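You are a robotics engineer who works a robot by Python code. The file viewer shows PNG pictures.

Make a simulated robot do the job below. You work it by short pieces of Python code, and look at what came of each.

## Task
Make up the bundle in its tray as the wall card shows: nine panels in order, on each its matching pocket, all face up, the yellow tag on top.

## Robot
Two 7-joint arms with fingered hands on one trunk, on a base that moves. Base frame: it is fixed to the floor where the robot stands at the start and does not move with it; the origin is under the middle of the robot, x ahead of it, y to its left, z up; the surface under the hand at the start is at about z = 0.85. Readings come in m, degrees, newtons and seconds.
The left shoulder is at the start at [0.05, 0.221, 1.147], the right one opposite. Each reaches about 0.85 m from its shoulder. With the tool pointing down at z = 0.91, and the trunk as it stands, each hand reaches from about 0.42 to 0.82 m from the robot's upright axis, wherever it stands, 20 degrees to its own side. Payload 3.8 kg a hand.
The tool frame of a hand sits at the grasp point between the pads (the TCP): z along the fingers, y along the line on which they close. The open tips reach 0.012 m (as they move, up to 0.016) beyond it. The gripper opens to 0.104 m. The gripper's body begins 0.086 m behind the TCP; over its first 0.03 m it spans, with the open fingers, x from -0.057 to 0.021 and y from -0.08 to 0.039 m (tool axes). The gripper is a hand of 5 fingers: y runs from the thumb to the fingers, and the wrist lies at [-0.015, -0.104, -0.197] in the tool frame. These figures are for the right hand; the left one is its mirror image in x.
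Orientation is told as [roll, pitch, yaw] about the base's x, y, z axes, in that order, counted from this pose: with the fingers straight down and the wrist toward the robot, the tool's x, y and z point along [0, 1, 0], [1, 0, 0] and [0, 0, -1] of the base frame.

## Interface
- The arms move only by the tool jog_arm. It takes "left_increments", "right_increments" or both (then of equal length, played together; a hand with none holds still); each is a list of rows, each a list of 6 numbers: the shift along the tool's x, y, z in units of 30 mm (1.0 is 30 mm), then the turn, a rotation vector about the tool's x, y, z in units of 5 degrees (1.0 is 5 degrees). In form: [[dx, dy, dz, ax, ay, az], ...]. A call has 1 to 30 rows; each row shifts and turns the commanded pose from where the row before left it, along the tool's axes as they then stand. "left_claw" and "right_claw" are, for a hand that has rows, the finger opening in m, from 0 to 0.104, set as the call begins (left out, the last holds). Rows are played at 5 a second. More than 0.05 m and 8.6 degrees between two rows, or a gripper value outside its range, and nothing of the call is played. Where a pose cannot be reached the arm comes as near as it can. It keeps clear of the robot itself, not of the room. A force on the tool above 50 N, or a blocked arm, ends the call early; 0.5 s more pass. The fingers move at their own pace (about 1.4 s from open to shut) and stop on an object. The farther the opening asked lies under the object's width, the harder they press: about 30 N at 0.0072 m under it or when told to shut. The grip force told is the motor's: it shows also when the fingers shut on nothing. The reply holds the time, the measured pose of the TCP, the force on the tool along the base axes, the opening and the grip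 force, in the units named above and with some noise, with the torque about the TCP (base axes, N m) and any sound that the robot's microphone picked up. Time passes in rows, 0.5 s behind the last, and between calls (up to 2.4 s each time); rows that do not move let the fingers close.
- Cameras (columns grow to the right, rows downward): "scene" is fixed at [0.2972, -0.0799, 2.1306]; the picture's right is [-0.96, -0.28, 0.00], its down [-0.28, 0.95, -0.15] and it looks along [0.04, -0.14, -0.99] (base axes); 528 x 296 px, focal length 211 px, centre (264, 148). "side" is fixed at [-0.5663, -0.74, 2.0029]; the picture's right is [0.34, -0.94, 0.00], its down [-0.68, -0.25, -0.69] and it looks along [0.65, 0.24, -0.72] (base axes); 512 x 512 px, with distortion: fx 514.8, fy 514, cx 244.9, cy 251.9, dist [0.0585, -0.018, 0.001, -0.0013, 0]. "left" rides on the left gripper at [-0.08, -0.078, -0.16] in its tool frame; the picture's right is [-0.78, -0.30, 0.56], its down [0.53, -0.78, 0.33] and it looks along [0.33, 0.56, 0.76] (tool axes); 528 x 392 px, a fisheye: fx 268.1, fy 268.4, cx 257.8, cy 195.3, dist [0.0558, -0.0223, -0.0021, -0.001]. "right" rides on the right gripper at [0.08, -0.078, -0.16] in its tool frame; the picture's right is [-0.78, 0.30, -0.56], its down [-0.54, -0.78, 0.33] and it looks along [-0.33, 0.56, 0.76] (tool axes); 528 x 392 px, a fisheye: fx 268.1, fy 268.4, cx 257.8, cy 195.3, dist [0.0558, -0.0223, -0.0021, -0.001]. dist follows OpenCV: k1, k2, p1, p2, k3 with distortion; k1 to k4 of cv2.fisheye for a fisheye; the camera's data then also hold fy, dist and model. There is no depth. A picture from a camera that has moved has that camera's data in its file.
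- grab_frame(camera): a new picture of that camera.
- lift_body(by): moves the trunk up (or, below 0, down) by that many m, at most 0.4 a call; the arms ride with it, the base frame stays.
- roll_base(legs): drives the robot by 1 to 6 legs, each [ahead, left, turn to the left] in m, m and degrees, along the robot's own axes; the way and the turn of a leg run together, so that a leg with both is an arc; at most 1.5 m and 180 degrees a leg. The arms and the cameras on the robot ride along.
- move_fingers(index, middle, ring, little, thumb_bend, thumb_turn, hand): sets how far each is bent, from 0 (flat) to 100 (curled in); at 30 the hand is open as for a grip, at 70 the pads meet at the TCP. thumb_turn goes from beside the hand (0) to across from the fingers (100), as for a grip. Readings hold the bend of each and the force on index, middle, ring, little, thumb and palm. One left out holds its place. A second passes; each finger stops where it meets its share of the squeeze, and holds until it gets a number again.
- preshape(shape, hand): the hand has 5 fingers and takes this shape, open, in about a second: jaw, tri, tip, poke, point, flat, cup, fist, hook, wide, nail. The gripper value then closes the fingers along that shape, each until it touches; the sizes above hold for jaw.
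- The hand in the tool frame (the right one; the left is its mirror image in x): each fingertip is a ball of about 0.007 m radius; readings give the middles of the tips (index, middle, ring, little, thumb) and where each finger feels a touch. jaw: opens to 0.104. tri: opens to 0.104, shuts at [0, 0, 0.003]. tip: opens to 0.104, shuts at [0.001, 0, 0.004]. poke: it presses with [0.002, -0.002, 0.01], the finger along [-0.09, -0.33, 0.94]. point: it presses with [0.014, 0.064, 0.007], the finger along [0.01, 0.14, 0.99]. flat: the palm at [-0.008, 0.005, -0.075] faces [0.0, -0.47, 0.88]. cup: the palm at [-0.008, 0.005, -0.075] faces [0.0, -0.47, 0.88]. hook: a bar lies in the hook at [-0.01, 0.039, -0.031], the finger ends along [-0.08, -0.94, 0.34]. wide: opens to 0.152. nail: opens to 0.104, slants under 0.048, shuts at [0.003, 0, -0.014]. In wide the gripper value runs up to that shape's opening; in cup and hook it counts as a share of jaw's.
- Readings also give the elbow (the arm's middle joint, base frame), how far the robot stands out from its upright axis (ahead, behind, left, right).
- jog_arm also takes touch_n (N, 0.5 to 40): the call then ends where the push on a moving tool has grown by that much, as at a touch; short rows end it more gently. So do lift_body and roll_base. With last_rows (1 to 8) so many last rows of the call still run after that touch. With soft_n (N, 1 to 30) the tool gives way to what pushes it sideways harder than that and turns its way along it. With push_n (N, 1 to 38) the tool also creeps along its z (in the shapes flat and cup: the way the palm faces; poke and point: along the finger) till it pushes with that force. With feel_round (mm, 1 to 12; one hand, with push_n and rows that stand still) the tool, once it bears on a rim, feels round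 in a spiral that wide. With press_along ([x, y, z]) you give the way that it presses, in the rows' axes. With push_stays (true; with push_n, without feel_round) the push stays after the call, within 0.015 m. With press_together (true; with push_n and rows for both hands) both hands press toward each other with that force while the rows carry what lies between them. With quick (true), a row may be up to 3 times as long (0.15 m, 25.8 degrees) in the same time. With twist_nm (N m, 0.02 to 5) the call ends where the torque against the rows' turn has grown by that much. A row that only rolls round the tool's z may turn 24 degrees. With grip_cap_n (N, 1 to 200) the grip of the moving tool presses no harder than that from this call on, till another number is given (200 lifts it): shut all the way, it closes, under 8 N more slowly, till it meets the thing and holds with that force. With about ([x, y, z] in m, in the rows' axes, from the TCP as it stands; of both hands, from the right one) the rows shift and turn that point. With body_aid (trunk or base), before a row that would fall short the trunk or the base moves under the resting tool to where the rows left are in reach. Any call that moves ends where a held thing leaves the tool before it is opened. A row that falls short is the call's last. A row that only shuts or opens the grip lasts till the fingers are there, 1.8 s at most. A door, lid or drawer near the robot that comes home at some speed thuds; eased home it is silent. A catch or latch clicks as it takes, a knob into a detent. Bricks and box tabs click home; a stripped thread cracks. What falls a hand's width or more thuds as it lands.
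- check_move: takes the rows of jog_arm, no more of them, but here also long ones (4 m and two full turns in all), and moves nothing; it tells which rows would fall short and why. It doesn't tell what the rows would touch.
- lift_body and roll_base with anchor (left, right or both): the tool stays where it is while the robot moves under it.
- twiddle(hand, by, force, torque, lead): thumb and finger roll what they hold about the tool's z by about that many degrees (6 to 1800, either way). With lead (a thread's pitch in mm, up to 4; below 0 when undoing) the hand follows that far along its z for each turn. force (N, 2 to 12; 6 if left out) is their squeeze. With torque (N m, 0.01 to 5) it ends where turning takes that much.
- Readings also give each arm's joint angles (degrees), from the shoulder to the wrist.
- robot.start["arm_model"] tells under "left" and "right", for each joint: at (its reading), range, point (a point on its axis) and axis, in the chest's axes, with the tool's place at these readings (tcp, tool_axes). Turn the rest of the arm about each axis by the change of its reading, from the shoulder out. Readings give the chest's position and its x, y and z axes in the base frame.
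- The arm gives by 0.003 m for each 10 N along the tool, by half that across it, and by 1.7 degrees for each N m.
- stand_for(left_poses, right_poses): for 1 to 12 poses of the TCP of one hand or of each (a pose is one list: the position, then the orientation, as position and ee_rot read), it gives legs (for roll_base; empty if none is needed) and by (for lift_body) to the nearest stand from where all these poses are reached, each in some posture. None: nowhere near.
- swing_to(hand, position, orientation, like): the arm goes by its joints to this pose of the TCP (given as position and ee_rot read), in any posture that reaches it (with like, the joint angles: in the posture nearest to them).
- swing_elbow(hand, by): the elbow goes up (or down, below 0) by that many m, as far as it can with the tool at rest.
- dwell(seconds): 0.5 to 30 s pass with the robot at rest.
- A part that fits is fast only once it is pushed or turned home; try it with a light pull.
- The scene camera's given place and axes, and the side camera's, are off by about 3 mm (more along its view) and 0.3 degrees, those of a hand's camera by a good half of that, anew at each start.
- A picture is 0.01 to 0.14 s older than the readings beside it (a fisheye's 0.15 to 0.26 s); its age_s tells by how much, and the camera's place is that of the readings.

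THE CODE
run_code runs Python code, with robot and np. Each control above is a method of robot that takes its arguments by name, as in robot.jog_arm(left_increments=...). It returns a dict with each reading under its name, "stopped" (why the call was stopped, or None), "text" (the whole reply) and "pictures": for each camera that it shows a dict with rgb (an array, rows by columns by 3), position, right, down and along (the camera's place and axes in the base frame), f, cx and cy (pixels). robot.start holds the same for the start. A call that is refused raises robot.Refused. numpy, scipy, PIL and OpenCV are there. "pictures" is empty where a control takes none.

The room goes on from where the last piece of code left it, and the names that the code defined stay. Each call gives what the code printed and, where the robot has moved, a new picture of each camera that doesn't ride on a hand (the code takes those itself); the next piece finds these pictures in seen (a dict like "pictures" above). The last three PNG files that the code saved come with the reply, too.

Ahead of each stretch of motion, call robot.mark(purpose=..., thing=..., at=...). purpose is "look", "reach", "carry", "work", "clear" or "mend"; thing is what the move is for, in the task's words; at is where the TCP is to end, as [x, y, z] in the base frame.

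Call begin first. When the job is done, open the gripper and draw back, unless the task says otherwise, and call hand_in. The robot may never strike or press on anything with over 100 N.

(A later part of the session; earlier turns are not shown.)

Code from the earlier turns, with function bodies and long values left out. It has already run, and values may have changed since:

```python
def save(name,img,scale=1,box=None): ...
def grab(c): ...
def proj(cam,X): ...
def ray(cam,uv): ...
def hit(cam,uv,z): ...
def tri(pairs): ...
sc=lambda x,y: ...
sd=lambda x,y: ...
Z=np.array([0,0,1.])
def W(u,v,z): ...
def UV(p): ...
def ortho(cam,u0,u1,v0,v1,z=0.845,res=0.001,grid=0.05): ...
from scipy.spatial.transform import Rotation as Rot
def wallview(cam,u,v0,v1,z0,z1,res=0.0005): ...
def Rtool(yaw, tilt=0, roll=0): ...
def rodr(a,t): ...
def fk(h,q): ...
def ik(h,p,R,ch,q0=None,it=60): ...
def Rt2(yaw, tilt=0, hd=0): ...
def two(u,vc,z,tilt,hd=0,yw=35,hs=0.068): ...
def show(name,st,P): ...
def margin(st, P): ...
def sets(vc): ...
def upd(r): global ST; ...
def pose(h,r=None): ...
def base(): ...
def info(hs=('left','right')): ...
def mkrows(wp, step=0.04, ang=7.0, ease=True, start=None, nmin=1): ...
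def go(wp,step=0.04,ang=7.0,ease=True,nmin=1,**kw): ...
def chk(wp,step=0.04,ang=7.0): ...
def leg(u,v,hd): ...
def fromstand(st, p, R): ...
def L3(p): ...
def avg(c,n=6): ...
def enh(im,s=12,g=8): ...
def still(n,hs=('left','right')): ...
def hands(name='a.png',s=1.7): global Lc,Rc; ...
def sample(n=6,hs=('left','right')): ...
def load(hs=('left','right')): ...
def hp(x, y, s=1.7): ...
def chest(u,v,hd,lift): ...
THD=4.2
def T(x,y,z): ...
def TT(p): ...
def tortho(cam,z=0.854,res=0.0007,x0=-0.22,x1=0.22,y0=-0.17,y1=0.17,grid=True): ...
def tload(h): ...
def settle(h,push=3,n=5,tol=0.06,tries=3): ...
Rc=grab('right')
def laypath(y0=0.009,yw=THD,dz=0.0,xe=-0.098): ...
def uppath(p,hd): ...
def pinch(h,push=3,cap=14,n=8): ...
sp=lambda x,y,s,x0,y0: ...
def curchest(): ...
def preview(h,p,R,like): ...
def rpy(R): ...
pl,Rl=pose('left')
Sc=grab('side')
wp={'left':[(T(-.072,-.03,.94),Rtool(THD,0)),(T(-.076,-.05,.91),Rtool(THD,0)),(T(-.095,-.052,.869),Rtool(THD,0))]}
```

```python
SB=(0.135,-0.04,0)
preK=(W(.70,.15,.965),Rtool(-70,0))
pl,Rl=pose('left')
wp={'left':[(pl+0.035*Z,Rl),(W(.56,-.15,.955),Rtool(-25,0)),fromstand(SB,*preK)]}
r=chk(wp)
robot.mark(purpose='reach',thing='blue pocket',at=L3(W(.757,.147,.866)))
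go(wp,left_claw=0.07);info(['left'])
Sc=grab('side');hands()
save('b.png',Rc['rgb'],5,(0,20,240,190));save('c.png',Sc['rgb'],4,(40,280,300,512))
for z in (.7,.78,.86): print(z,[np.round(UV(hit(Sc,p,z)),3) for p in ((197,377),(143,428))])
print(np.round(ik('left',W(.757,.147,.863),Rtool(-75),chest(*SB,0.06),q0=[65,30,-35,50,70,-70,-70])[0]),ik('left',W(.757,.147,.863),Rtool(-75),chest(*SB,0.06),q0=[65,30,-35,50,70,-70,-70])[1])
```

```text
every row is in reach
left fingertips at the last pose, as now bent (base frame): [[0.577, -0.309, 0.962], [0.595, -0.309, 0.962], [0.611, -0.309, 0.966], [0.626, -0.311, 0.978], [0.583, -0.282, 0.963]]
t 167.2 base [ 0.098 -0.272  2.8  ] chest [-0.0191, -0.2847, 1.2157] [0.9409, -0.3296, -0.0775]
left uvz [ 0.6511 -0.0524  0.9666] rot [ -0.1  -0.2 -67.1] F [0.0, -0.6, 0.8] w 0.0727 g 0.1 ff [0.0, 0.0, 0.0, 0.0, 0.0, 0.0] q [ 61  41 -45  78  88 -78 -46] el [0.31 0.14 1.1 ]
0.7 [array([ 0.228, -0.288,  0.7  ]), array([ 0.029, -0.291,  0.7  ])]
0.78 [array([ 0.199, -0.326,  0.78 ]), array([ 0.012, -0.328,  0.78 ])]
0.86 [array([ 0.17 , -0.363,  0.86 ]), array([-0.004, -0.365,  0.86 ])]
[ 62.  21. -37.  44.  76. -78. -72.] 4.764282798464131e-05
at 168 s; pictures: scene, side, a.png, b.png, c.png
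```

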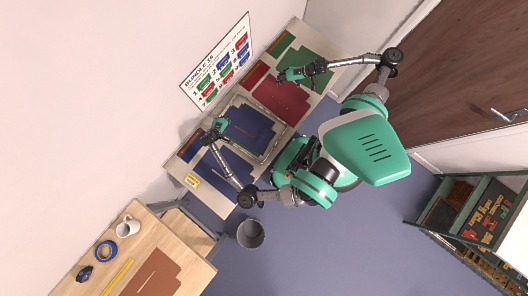

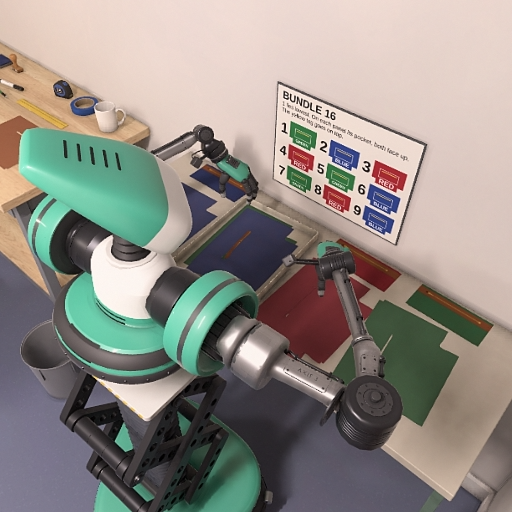

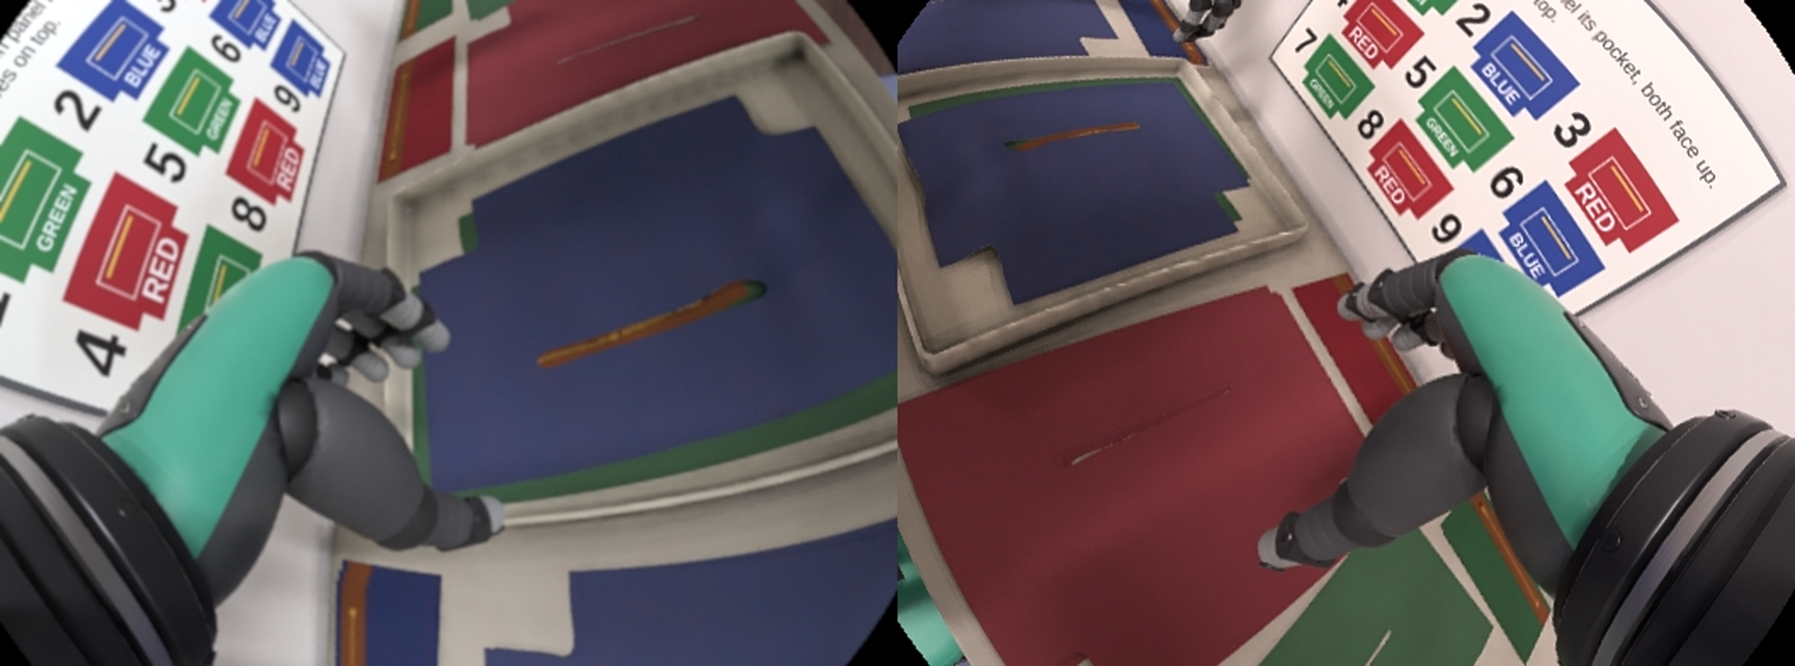

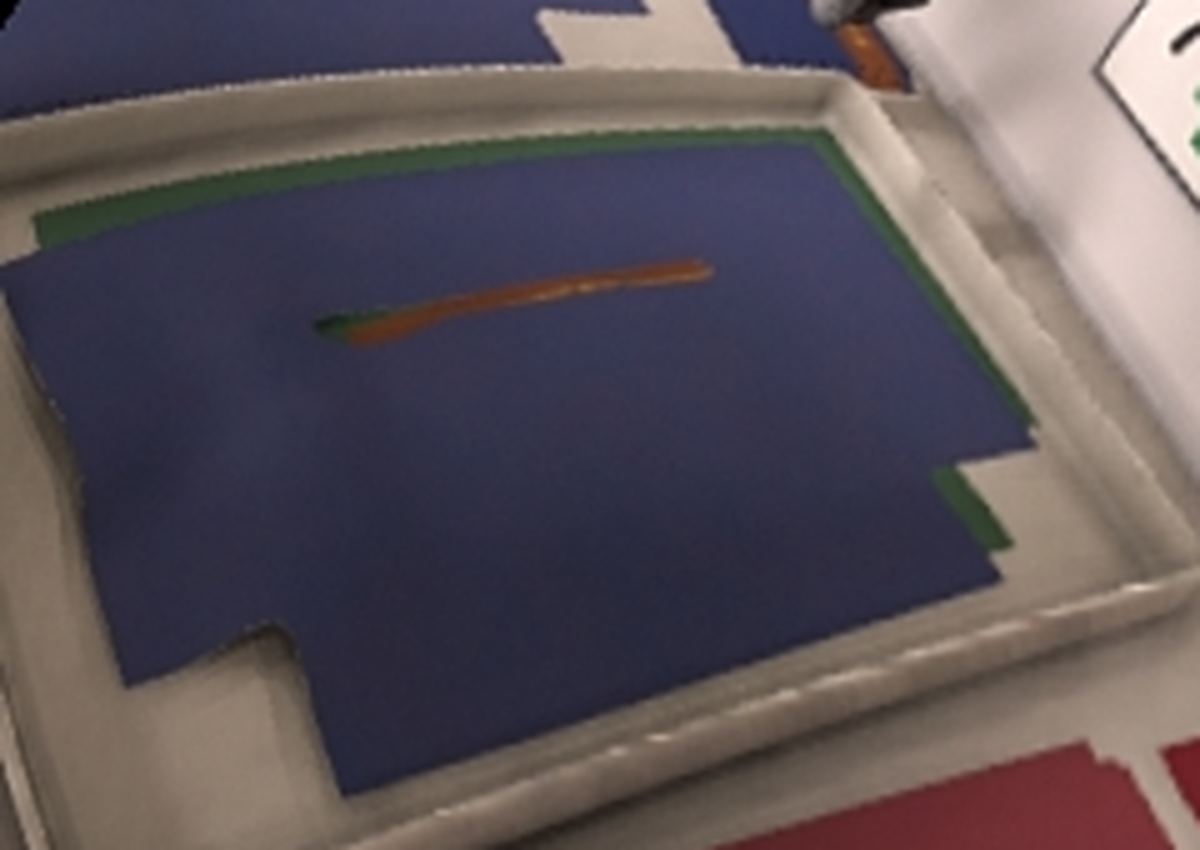

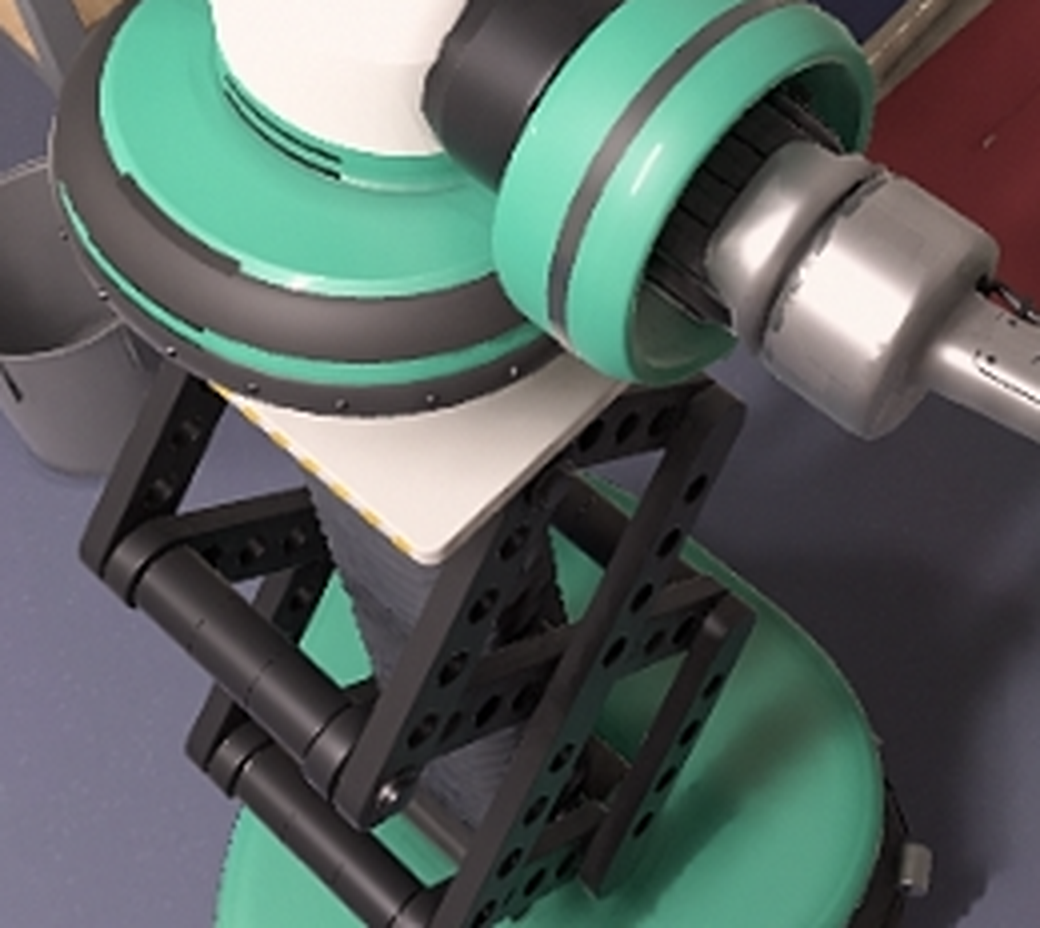

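```python
Lt=Lc;Rt_=Rc
upd(robot.roll_base(legs=[leg(*SB)]));info()
hv=(W(.755,.149,.89),Rtool(-75,0.3))
r=chk({'left':[hv,(hv[0]-.028*Z,hv[1])]},0.03)
if 'every row is in reach' in r['text']:
    go({'left':[hv]},step=0.03);info(['left'])
hands()
save('b.png',ortho(Lc,0.68,0.86,0.0,0.3,z=0.853,res=0.0003,grid=0.02))
save('c.png',np.hstack([tortho(c,z=0.857) for c in (Lt,Rt_,Rc)]))
```

```text
t 172.0 base [ 0.132 -0.039  0.1  ] chest [0.1017, -0.0847, 1.2158] [0.9246, -0.3729, -0.0774]
left uvz [0.6988 0.1505 0.9648] rot [  0.   -0.1 -69.9] F [-0.8, 0.4, 0.6] w 0.0727 g 0.0 ff [0.0, 0.0, 0.1, 0.1, 0.0, 0.0] q [ 61  41 -45  79  87 -77 -46] el [0.37 0.36 1.1 ]
right uvz [ 0.559  -0.2501  1.0184] rot [ 0.4 -9.6 32.3] F [0.5, 0.5, -0.4] w 0.0971 g 0.1 ff [0.0, 0.0, 0.0, 0.0, 0.0, 0.0] q [ 26  87 -24 135  72 -46  20] el [ 0.21 -0.55  1.2 ]
every row is in reach
left fingertips at the last pose, as now bent (base frame): [[0.744, -0.186, 0.859], [0.761, -0.189, 0.859], [0.778, -0.191, 0.863], [0.791, -0.194, 0.875], [0.76, -0.103, 0.86]]
t 173.8 base [ 0.132 -0.04   0.1  ] chest [0.1017, -0.0842, 1.2158] [0.9246, -0.373, -0.0773]
left uvz [0.753  0.1492 0.89  ] rot [ -0.2  -0.3 -75. ] F [0.5, 0.0, -0.3] w 0.0727 g 0.0 ff [0.0, 0.0, 0.1, 0.1, 0.0, 0.0] q [ 66  26 -47  46  86 -76 -69] el [0.41 0.29 1.1 ]
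at 174 s; pictures: scene, side, a.png, b.png, c.png
```

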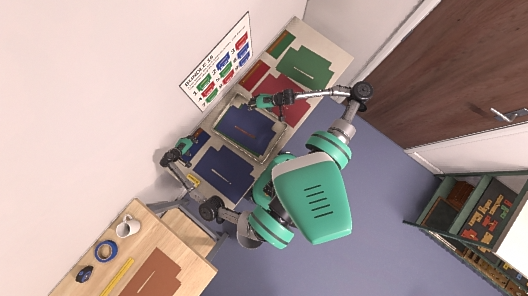

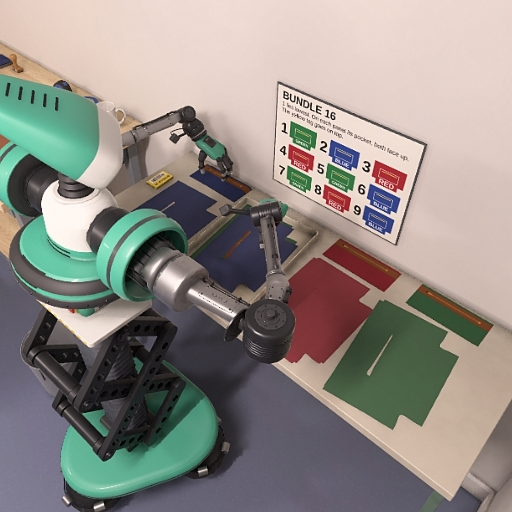

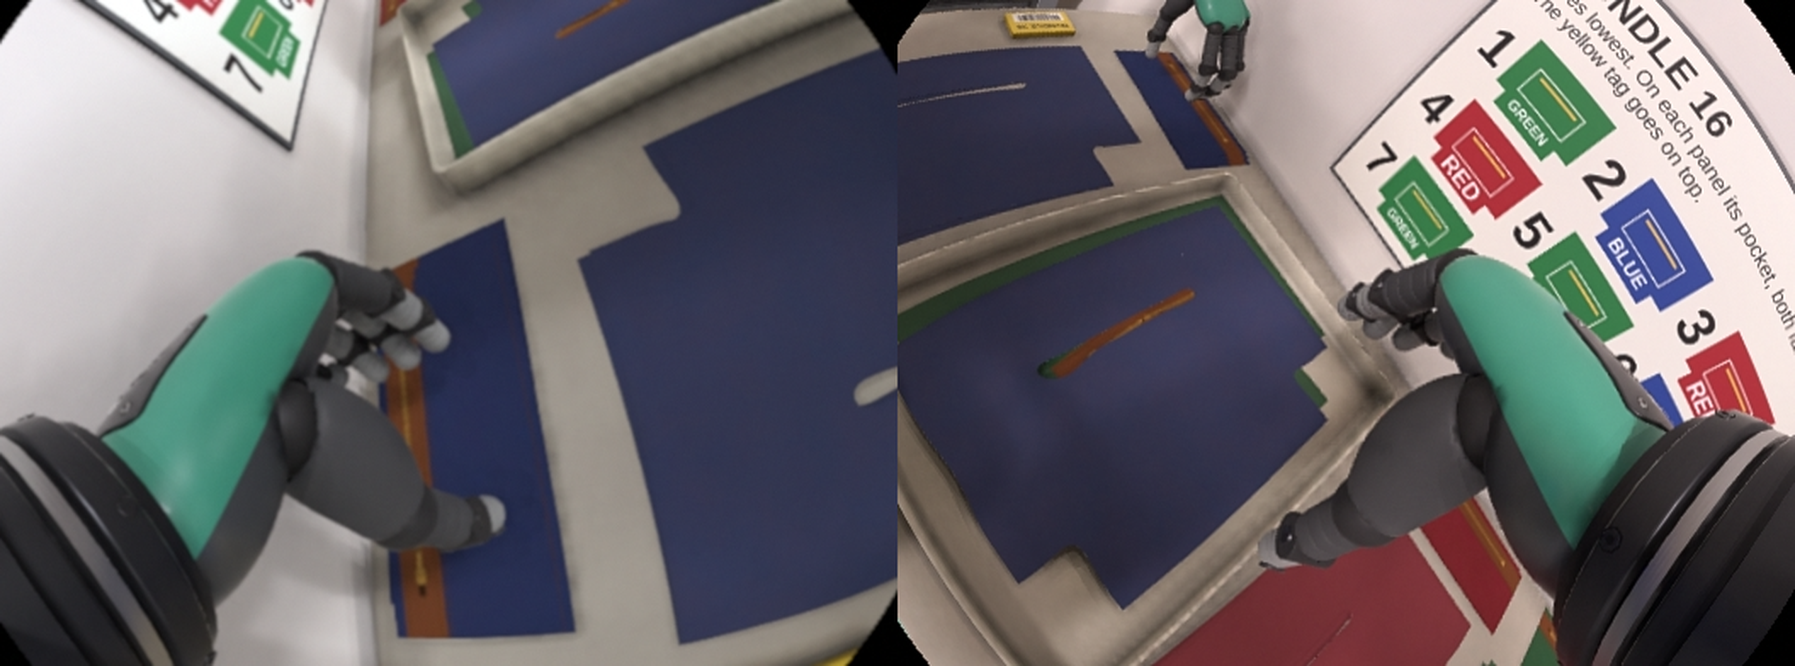

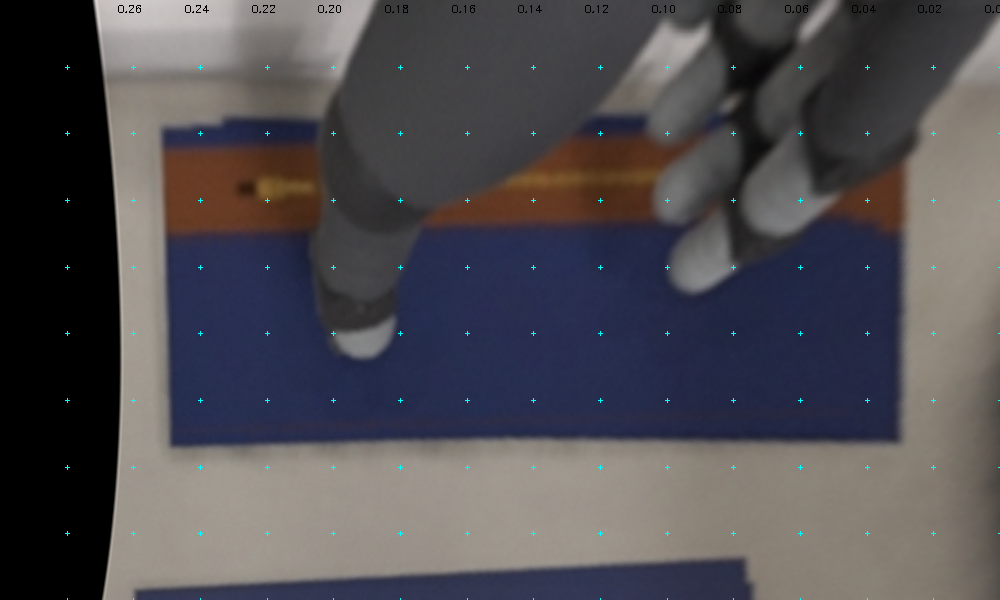

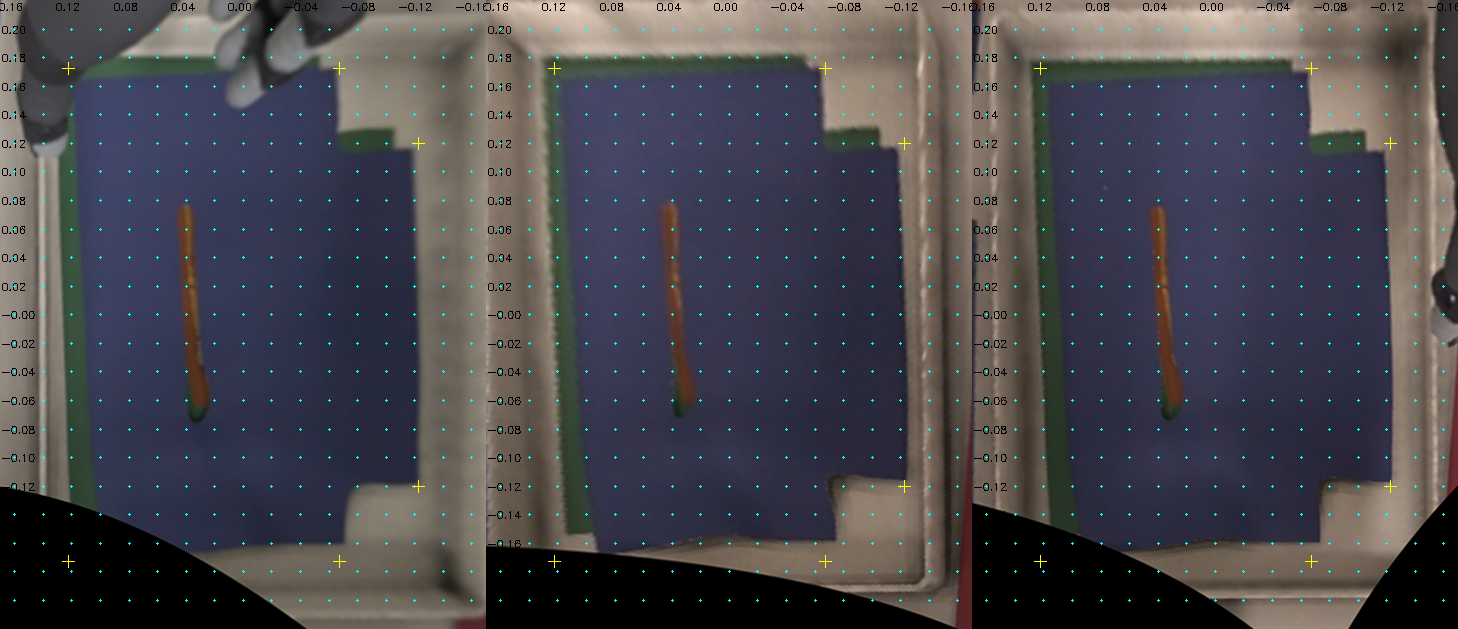

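```python
go({'left':[(W(.756,.147,.8665),Rtool(-75,0.45))]},step=0.015);info(['left'])
settle('left',tol=0.05);info(['left'])
robot.mark(purpose='work',thing='blue pocket',at=L3(pose('left')[0]))
pinch('left',n=9);info(['left'])
hands('b.png')
```

```text
t 176.9 base [ 0.132 -0.04   0.1  ] chest [0.1019, -0.0843, 1.2158] [0.9246, -0.373, -0.0774]
left uvz [0.7571 0.1476 0.8663] rot [  0.3  -0.6 -75. ] F [-0.2, -0.1, -0.4] w 0.0727 g 0.0 ff [0.0, 0.0, 0.1, 0.1, 0.0, 0.0] q [ 65  24 -47  42  86 -74 -72] el [0.42 0.28 1.09]
  settle F 2.5 tx -0.041 z 0.8638 [0.4, -0.5, -97.1]
t 178.5 base [ 0.132 -0.04   0.1  ] chest [0.102, -0.0836, 1.2158] [0.9247, -0.373, -0.0769]
left uvz [0.7558 0.1475 0.8638] rot [  0.4  -0.5 -74.9] F [-0.1, -0.9, 2.5] w 0.0537 g 5.6 ff [0.1, 0.0, 0.1, 0.1, 0.1, 0.0] q [ 65  23 -47  41  86 -74 -73] el [0.42 0.28 1.09]
  t 179.3 w 0.0305 load [0.811 0.021]
  t 181.7 w 0.0053 g 14.2 load [ 3.395 -0.031]
t 181.7 base [ 0.132 -0.04   0.1  ] chest [0.1019, -0.0838, 1.2158] [0.9246, -0.373, -0.077]
left uvz [0.7563 0.1464 0.8646] rot [  0.3  -0.7 -75.1] F [-0.2, -0.4, 3.4] w 0.0053 g 14.2 ff [0.0, 0.1, 0.0, 0.1, 0.1, 0.1] q [ 65  23 -47  41  86 -74 -73] el [0.42 0.28 1.09]
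at 182 s; pictures: scene, side, b.png
```

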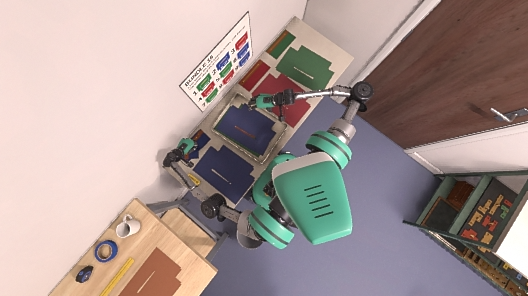

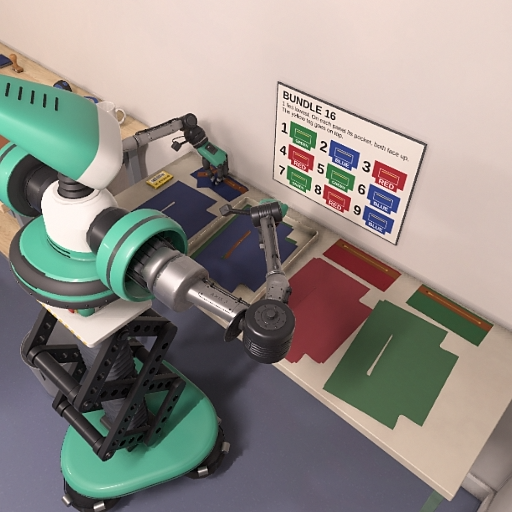

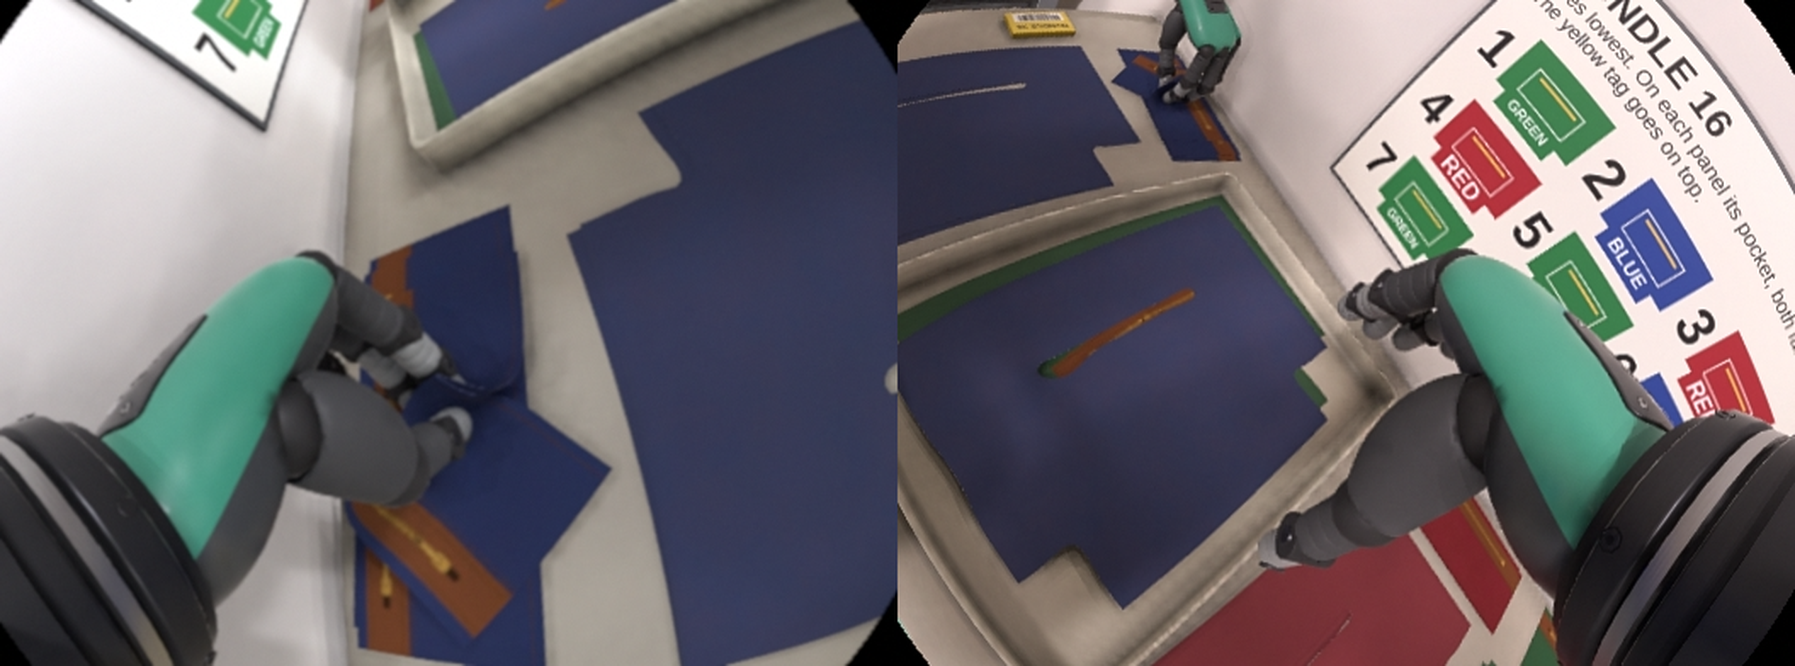

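```python
robot.mark(purpose='carry',thing='blue pocket',at=L3(T(.003,-.012,.875)))
pl,Rl=pose('left')
go({'left':[(pl+0.03*Z,Rl),(W(.735,.14,.97),Rtool(-70,0))]},step=0.03);info(['left'])
hands()
Sc=grab('side');save('b.png',Sc['rgb'],7,(150,100,280,230))
```

```text
t 183.9 base [ 0.132 -0.04   0.1  ] chest [0.1024, -0.0838, 1.2158] [0.9246, -0.373, -0.0774]
left uvz [0.735  0.1403 0.9668] rot [ -0.2   0.1 -69.6] F [-0.3, 0.0, -0.3] w 0.0037 g 13.9 ff [0.1, 0.0, 0.1, 0.1, 0.0, 0.1] q [ 66  33 -45  65  84 -80 -50] el [0.4  0.32 1.11]
at 185 s; pictures: scene, side, a.png, b.png
```

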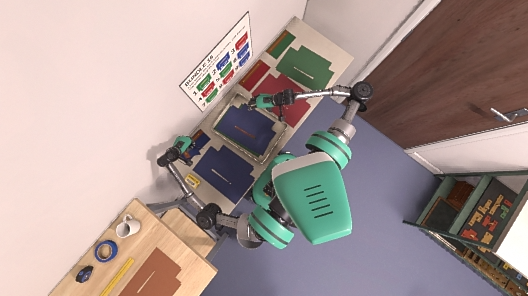

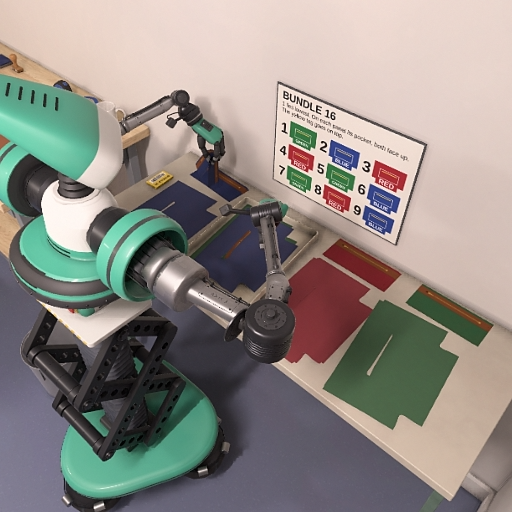

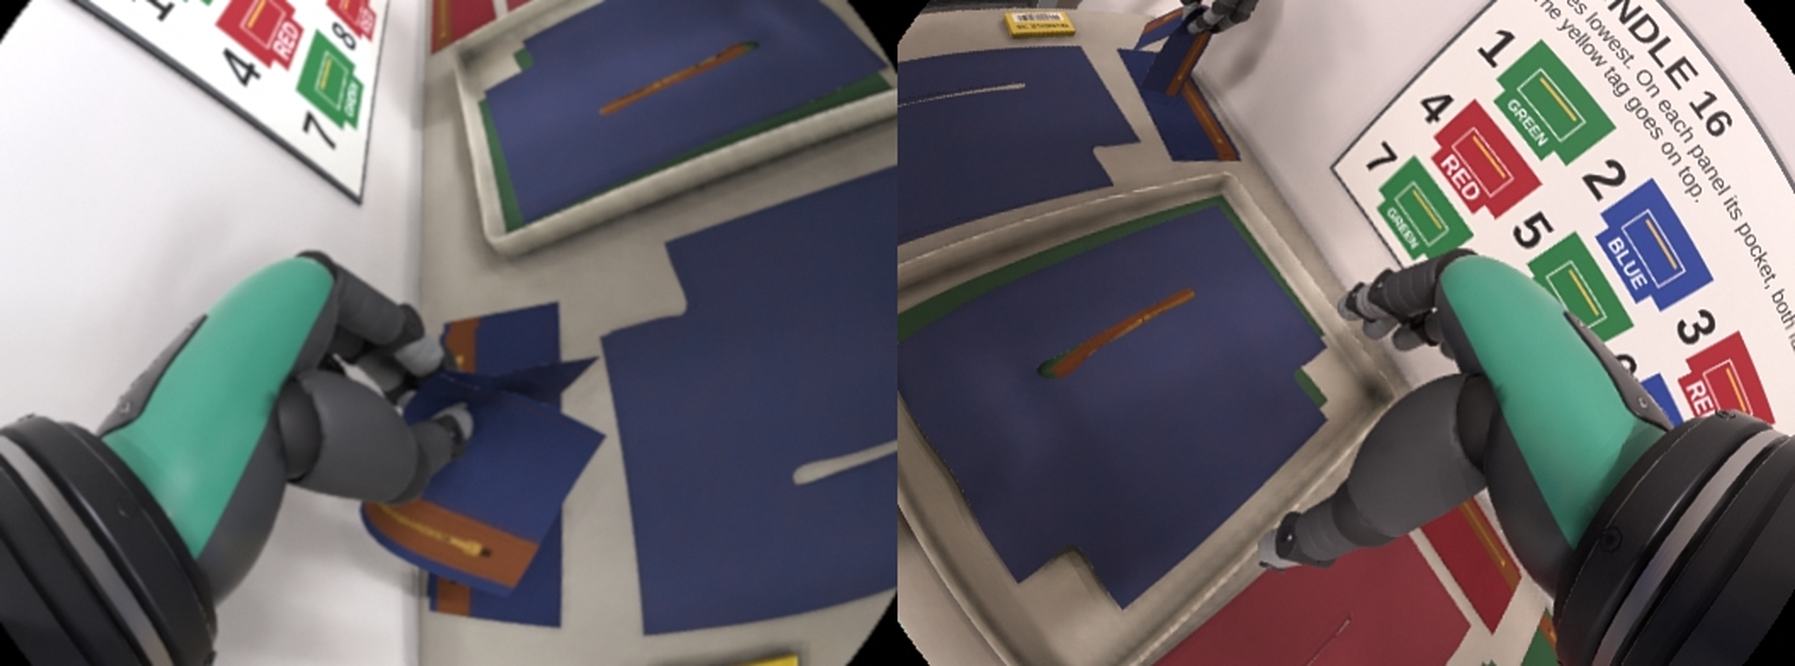

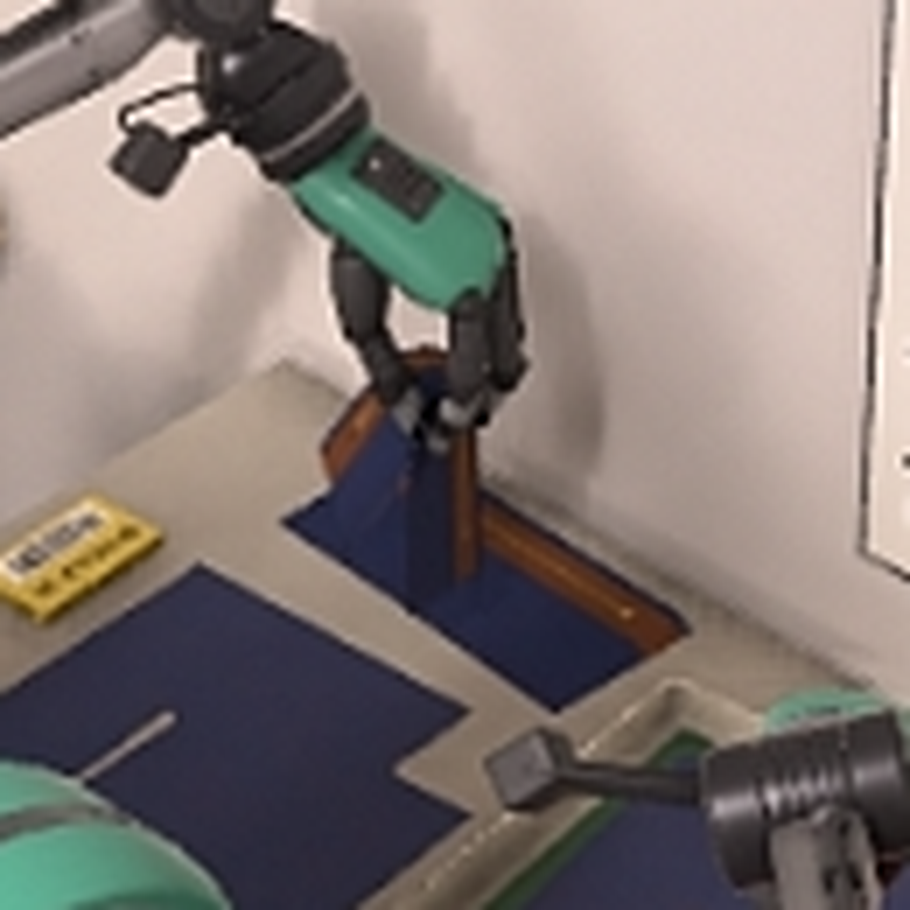

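```python
SR=(0.08,-0.10,0)
upd(robot.roll_base(legs=[leg(*SR)]));info()
hvR=(W(.44,-.435,.93),Rtool(0,0.3))
q1=preview('right',*hvR,[15,50,-28,130,30,-80,45])
wpL={'left':[(W(.655,0.0,.99),Rtool(-42,3)),(T(.055,.005,.985),Rtool(20,10))]}
r=chk({'left':wpL['left']+[(T(.003,-.012,.87),Rtool(20,0))]})
```

```text
t 188.7 base [ 0.08  -0.103  0.4  ] chest [0.0291, -0.1213, 1.2155] [0.9239, -0.3749, -0.0763]
left uvz [0.683  0.0788 0.9689] rot [  0.1   0.5 -69.7] F [-0.2, 0.2, 0.9] w 0.0037 g 14.5 ff [0.1, 0.0, 0.0, 0.0, 0.0, 0.0] q [ 66  33 -45  65  84 -80 -50] el [0.35 0.26 1.1 ]
right uvz [ 0.5057 -0.3118  1.0191] rot [ 0.4 -9.7 32.2] F [-0.7, -0.3, 0.5] w 0.0971 g 0.1 ff [0.0, 0.0, 0.1, 0.0, 0.1, 0.0] q [ 26  87 -24 135  72 -46  19] el [ 0.15 -0.61  1.19]
goal [-39.  57.  33. 140.  46. -66.  30.] 0.0001
  tcp [ 0.505 -0.312  1.019] wrist [ 0.4 -0.4  1.2] el [ 0.15 -0.61  1.2 ]
  tcp [ 0.5   -0.303  1.007] wrist [ 0.39 -0.39  1.18] el [ 0.15 -0.61  1.17]
  tcp [ 0.495 -0.305  0.994] wrist [ 0.39 -0.39  1.17] el [ 0.14 -0.61  1.14]
  tcp [ 0.489 -0.319  0.98 ] wrist [ 0.38 -0.4   1.16] el [ 0.13 -0.6   1.12]
  tcp [ 0.48  -0.346  0.965] wrist [ 0.37 -0.41  1.15] el [ 0.1  -0.59  1.1 ]
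  tcp [ 0.465 -0.385  0.947] wrist [ 0.35 -0.43  1.14] el [ 0.07 -0.59  1.09]
  tcp [ 0.44  -0.435  0.93 ] wrist [ 0.33 -0.45  1.13] el [ 0.03 -0.58  1.09]
every row is in reach
left fingertips at the last pose, as now bent (base frame): [[0.486, -0.384, 0.865], [0.486, -0.365, 0.865], [0.482, -0.349, 0.869], [0.484, -0.334, 0.881], [0.473, -0.379, 0.868]]
at 189 s; pictures: scene, side
```

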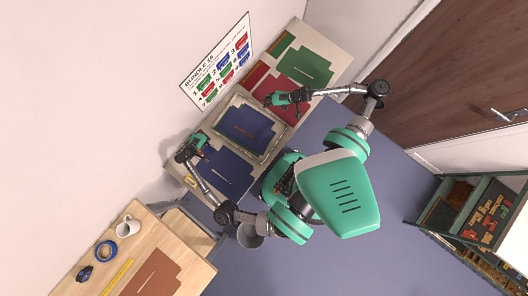

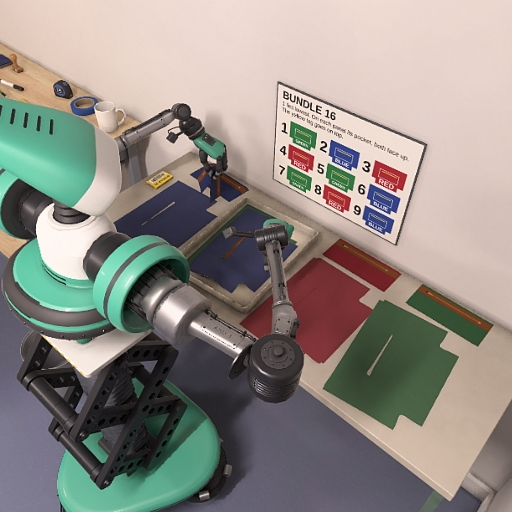

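```python
def ik3(h,p,R,ch,j3,q0):
    c,A=ch;pt=A.T@(p-c);Rt=A.T@R;q=np.array(q0,float);q[2]=j3
    for k in range(40):
        pp,RR,pts,axs=fk(h,q)
        e=np.r_[pt-pp,0.2*Rot.from_matrix(Rt@RR.T).as_rotvec()]
        if np.linalg.norm(e)<2e-4:break
        J=np.vstack([np.cross(axs,pp-pts).T,0.2*axs.T]);J[:,2]=0
        dq=np.degrees(J.T@np.linalg.solve(J@J.T+1e-6*np.eye(6),e));dq*=min(1,15/np.abs(dq).max());q=q+dq
    return q,np.linalg.norm(e),A@pts[3]+c
ch=curchest()
for n,(p,R) in [('pinch',(W(.435,-.44,.864),Rtool(0))),('hover',(W(.44,-.44,.895),Rtool(0))),('mid',(W(.5,-.44,1.0),Rtool(0,10))),('mid0',(W(.52,-.44,1.0),Rtool(0,3))),('up',(W(.63,-.44,1.17),Rtool(0,20))),('top',(T(.16,0,1.13),Rtool(4,20))),('lay',(T(-.07,0,.87),Rtool(4,0))),('rK',(W(.764,-.445,.863),Rtool(-55)))]:
    for j3 in (-55,-35,-15):
        q,e,el=ik3('right',p,R,ch,j3,[35,50,j3,120,35,-75,45]);print(n,np.round(q),round(e,4),np.round(UV(el),2))
```

```text
pinch [ 22. 103. -55. 134.  26. -35.  76.] 0.0001 [ 0.12 -0.61  1.26]
pinch [ -2. 110. -35. 134.  19. -32.  90.] 0.0 [ 0.15 -0.6   1.29]
pinch [-25. 131. -15. 135.  21. -19. 108.] 0.0715 [ 0.24 -0.53  1.37]
hover [ 27. 106. -55. 137.  35. -36.  70.] 0.0001 [ 0.11 -0.61  1.27]
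hover [  3. 115. -35. 137.  26. -30.  88.] 0.0001 [ 0.14 -0.59  1.32]
hover [-24. 140. -15. 136.  27. -19. 110.] 0.0592 [ 0.22 -0.54  1.37]
mid [ 47. 106. -55. 137.  50. -40.  58.] 0.0002 [ 0.09 -0.61  1.27]
mid [ 23. 115. -35. 137.  46. -32.  71.] 0.0 [ 0.1  -0.59  1.32]
mid [ -2. 139. -15. 138.  84.  -7.  50.] 0.1282 [ 0.15 -0.57  1.37]
mid0 [ 54.  96. -55. 129.  62. -52.  45.] 0.0 [ 0.12 -0.62  1.23]
mid0 [ 32.  99. -35. 129.  63. -49.  47.] 0.0 [ 0.12 -0.61  1.25]
mid0 [  3. 120. -15. 129.  65. -30.  62.] 0.0 [ 0.15 -0.58  1.35]
up [ 79.  79. -55. 113.  63. -62.  37.] 0.0 [ 0.19 -0.6   1.21]
up [ 62.  75. -35. 113.  60. -66.  35.] 0.0 [ 0.2  -0.6   1.18]
up [ 47.  65. -15. 113.  54. -75.  29.] 0.0 [ 0.22 -0.58  1.14]
top [ 77.  21. -55.  87.  27. -77.  47.] 0.0 [ 0.39 -0.4   1.14]
top [ 64.   9. -35.  87.  12. -82.  32.] 0.0 [ 0.38 -0.35  1.09]
top [ 55. -10. -15.  87.  -8. -83.  13.] 0.0 [ 0.35 -0.26  1.05]
lay [ 34.  34. -55. 121.  13. -86.  57.] 0.0 [ 0.25 -0.47  1.  ]
lay [ 14.  16. -35. 122.  -1. -89.  35.] 0.0 [ 0.18 -0.39  0.94]
lay [ -5. -25. -15. 122. -26. -79.  -5.] 0.0 [ 0.1  -0.19  0.95]
rK [ 67.  23. -55.  42.  21. -73.  74.] 0.0 [ 0.37 -0.41  1.1 ]
rK [ 62.  18. -35.  42.   4. -75.  67.] 0.0 [ 0.36 -0.39  1.08]
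rK [ 58.  11. -15.  42. -13. -74.  60.] 0.0001 [ 0.36 -0.37  1.07]
at 189 s; pictures: none, as the robot has not moved
```

```python
hvR=(W(.445,-.44,.905),Rtool(0,0.3))
q1,e,el=ik3('right',*hvR,ch,12,[-15,40,12,135,35,-70,30]);print(np.round(q1),e,np.round(UV(el),2))
q1=preview('right',*hvR,q1)
robot.mark(purpose='reach',thing='red panel',at=L3(hvR[0]))
upd(robot.swing_to(hand='right',position=[float(x) for x in hvR[0]],orientation=rpy(hvR[1]),like=[float(x) for x in q1]));info(['right'])
robot.mark(purpose='carry',thing='blue pocket',at=L3(T(.003,-.012,.875)))
go({'left':[(W(.66,0.0,.99),Rtool(-42,3)),(T(.055,.005,.985),Rtool(20,10))]});info(['left'])
Sc=grab('side');hands()
save('b.png',Sc['rgb'],7,(170,150,330,300))
```

```text
[-16.  40.  12. 139.  51. -83.  20.] 0.12945336078874065 [ 0.07 -0.56  1.05]
goal [-25.  40.  24. 137.  39. -73.  16.] 0.0
  tcp [ 0.505 -0.312  1.019] wrist [ 0.4 -0.4  1.2] el [ 0.15 -0.61  1.2 ]
  tcp [ 0.505 -0.298  1.009] wrist [ 0.4  -0.39  1.18] el [ 0.16 -0.61  1.16]
  tcp [ 0.506 -0.298  0.998] wrist [ 0.4  -0.38  1.17] el [ 0.15 -0.6   1.12]
  tcp [ 0.506 -0.312  0.984] wrist [ 0.39 -0.39  1.16] el [ 0.13 -0.58  1.08]
  tcp [ 0.499 -0.342  0.964] wrist [ 0.38 -0.41  1.14] el [ 0.11 -0.57  1.05]
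  tcp [ 0.481 -0.386  0.937] wrist [ 0.36 -0.43  1.12] el [ 0.07 -0.54  1.03]
  tcp [ 0.445 -0.44   0.905] wrist [ 0.34 -0.46  1.1 ] el [ 0.03 -0.52  1.01]
t 191.3 base [ 0.08  -0.103  0.4  ] chest [0.0318, -0.1211, 1.2149] [0.9239, -0.3748, -0.077]
right uvz [ 0.4449 -0.4398  0.9053] rot [ 0.2 -0.3 -0. ] F [-0.6, -0.2, -0.2] w 0.0971 g 0.0 ff [0.0, 0.1, 0.0, 0.0, 0.0, 0.1] q [-26  40  25 137  40 -73  15] el [ 0.03 -0.52  1.01]
t 194.9 base [ 0.08  -0.103  0.4  ] chest [0.0316, -0.1211, 1.2145] [0.9239, -0.3748, -0.0772]
left uvz [ 0.6334 -0.1486  0.986 ] rot [  0.1 -10.2  19.8] F [0.0, 0.6, -0.7] w 0.0037 g 14.6 ff [0.0, 0.1, 0.1, 0.0, 0.0, 0.1] q [  63    2  -63   87    6 -103   76] el [0.37 0.1  1.07]
at 195 s; pictures: scene, side, a.png, b.png
```

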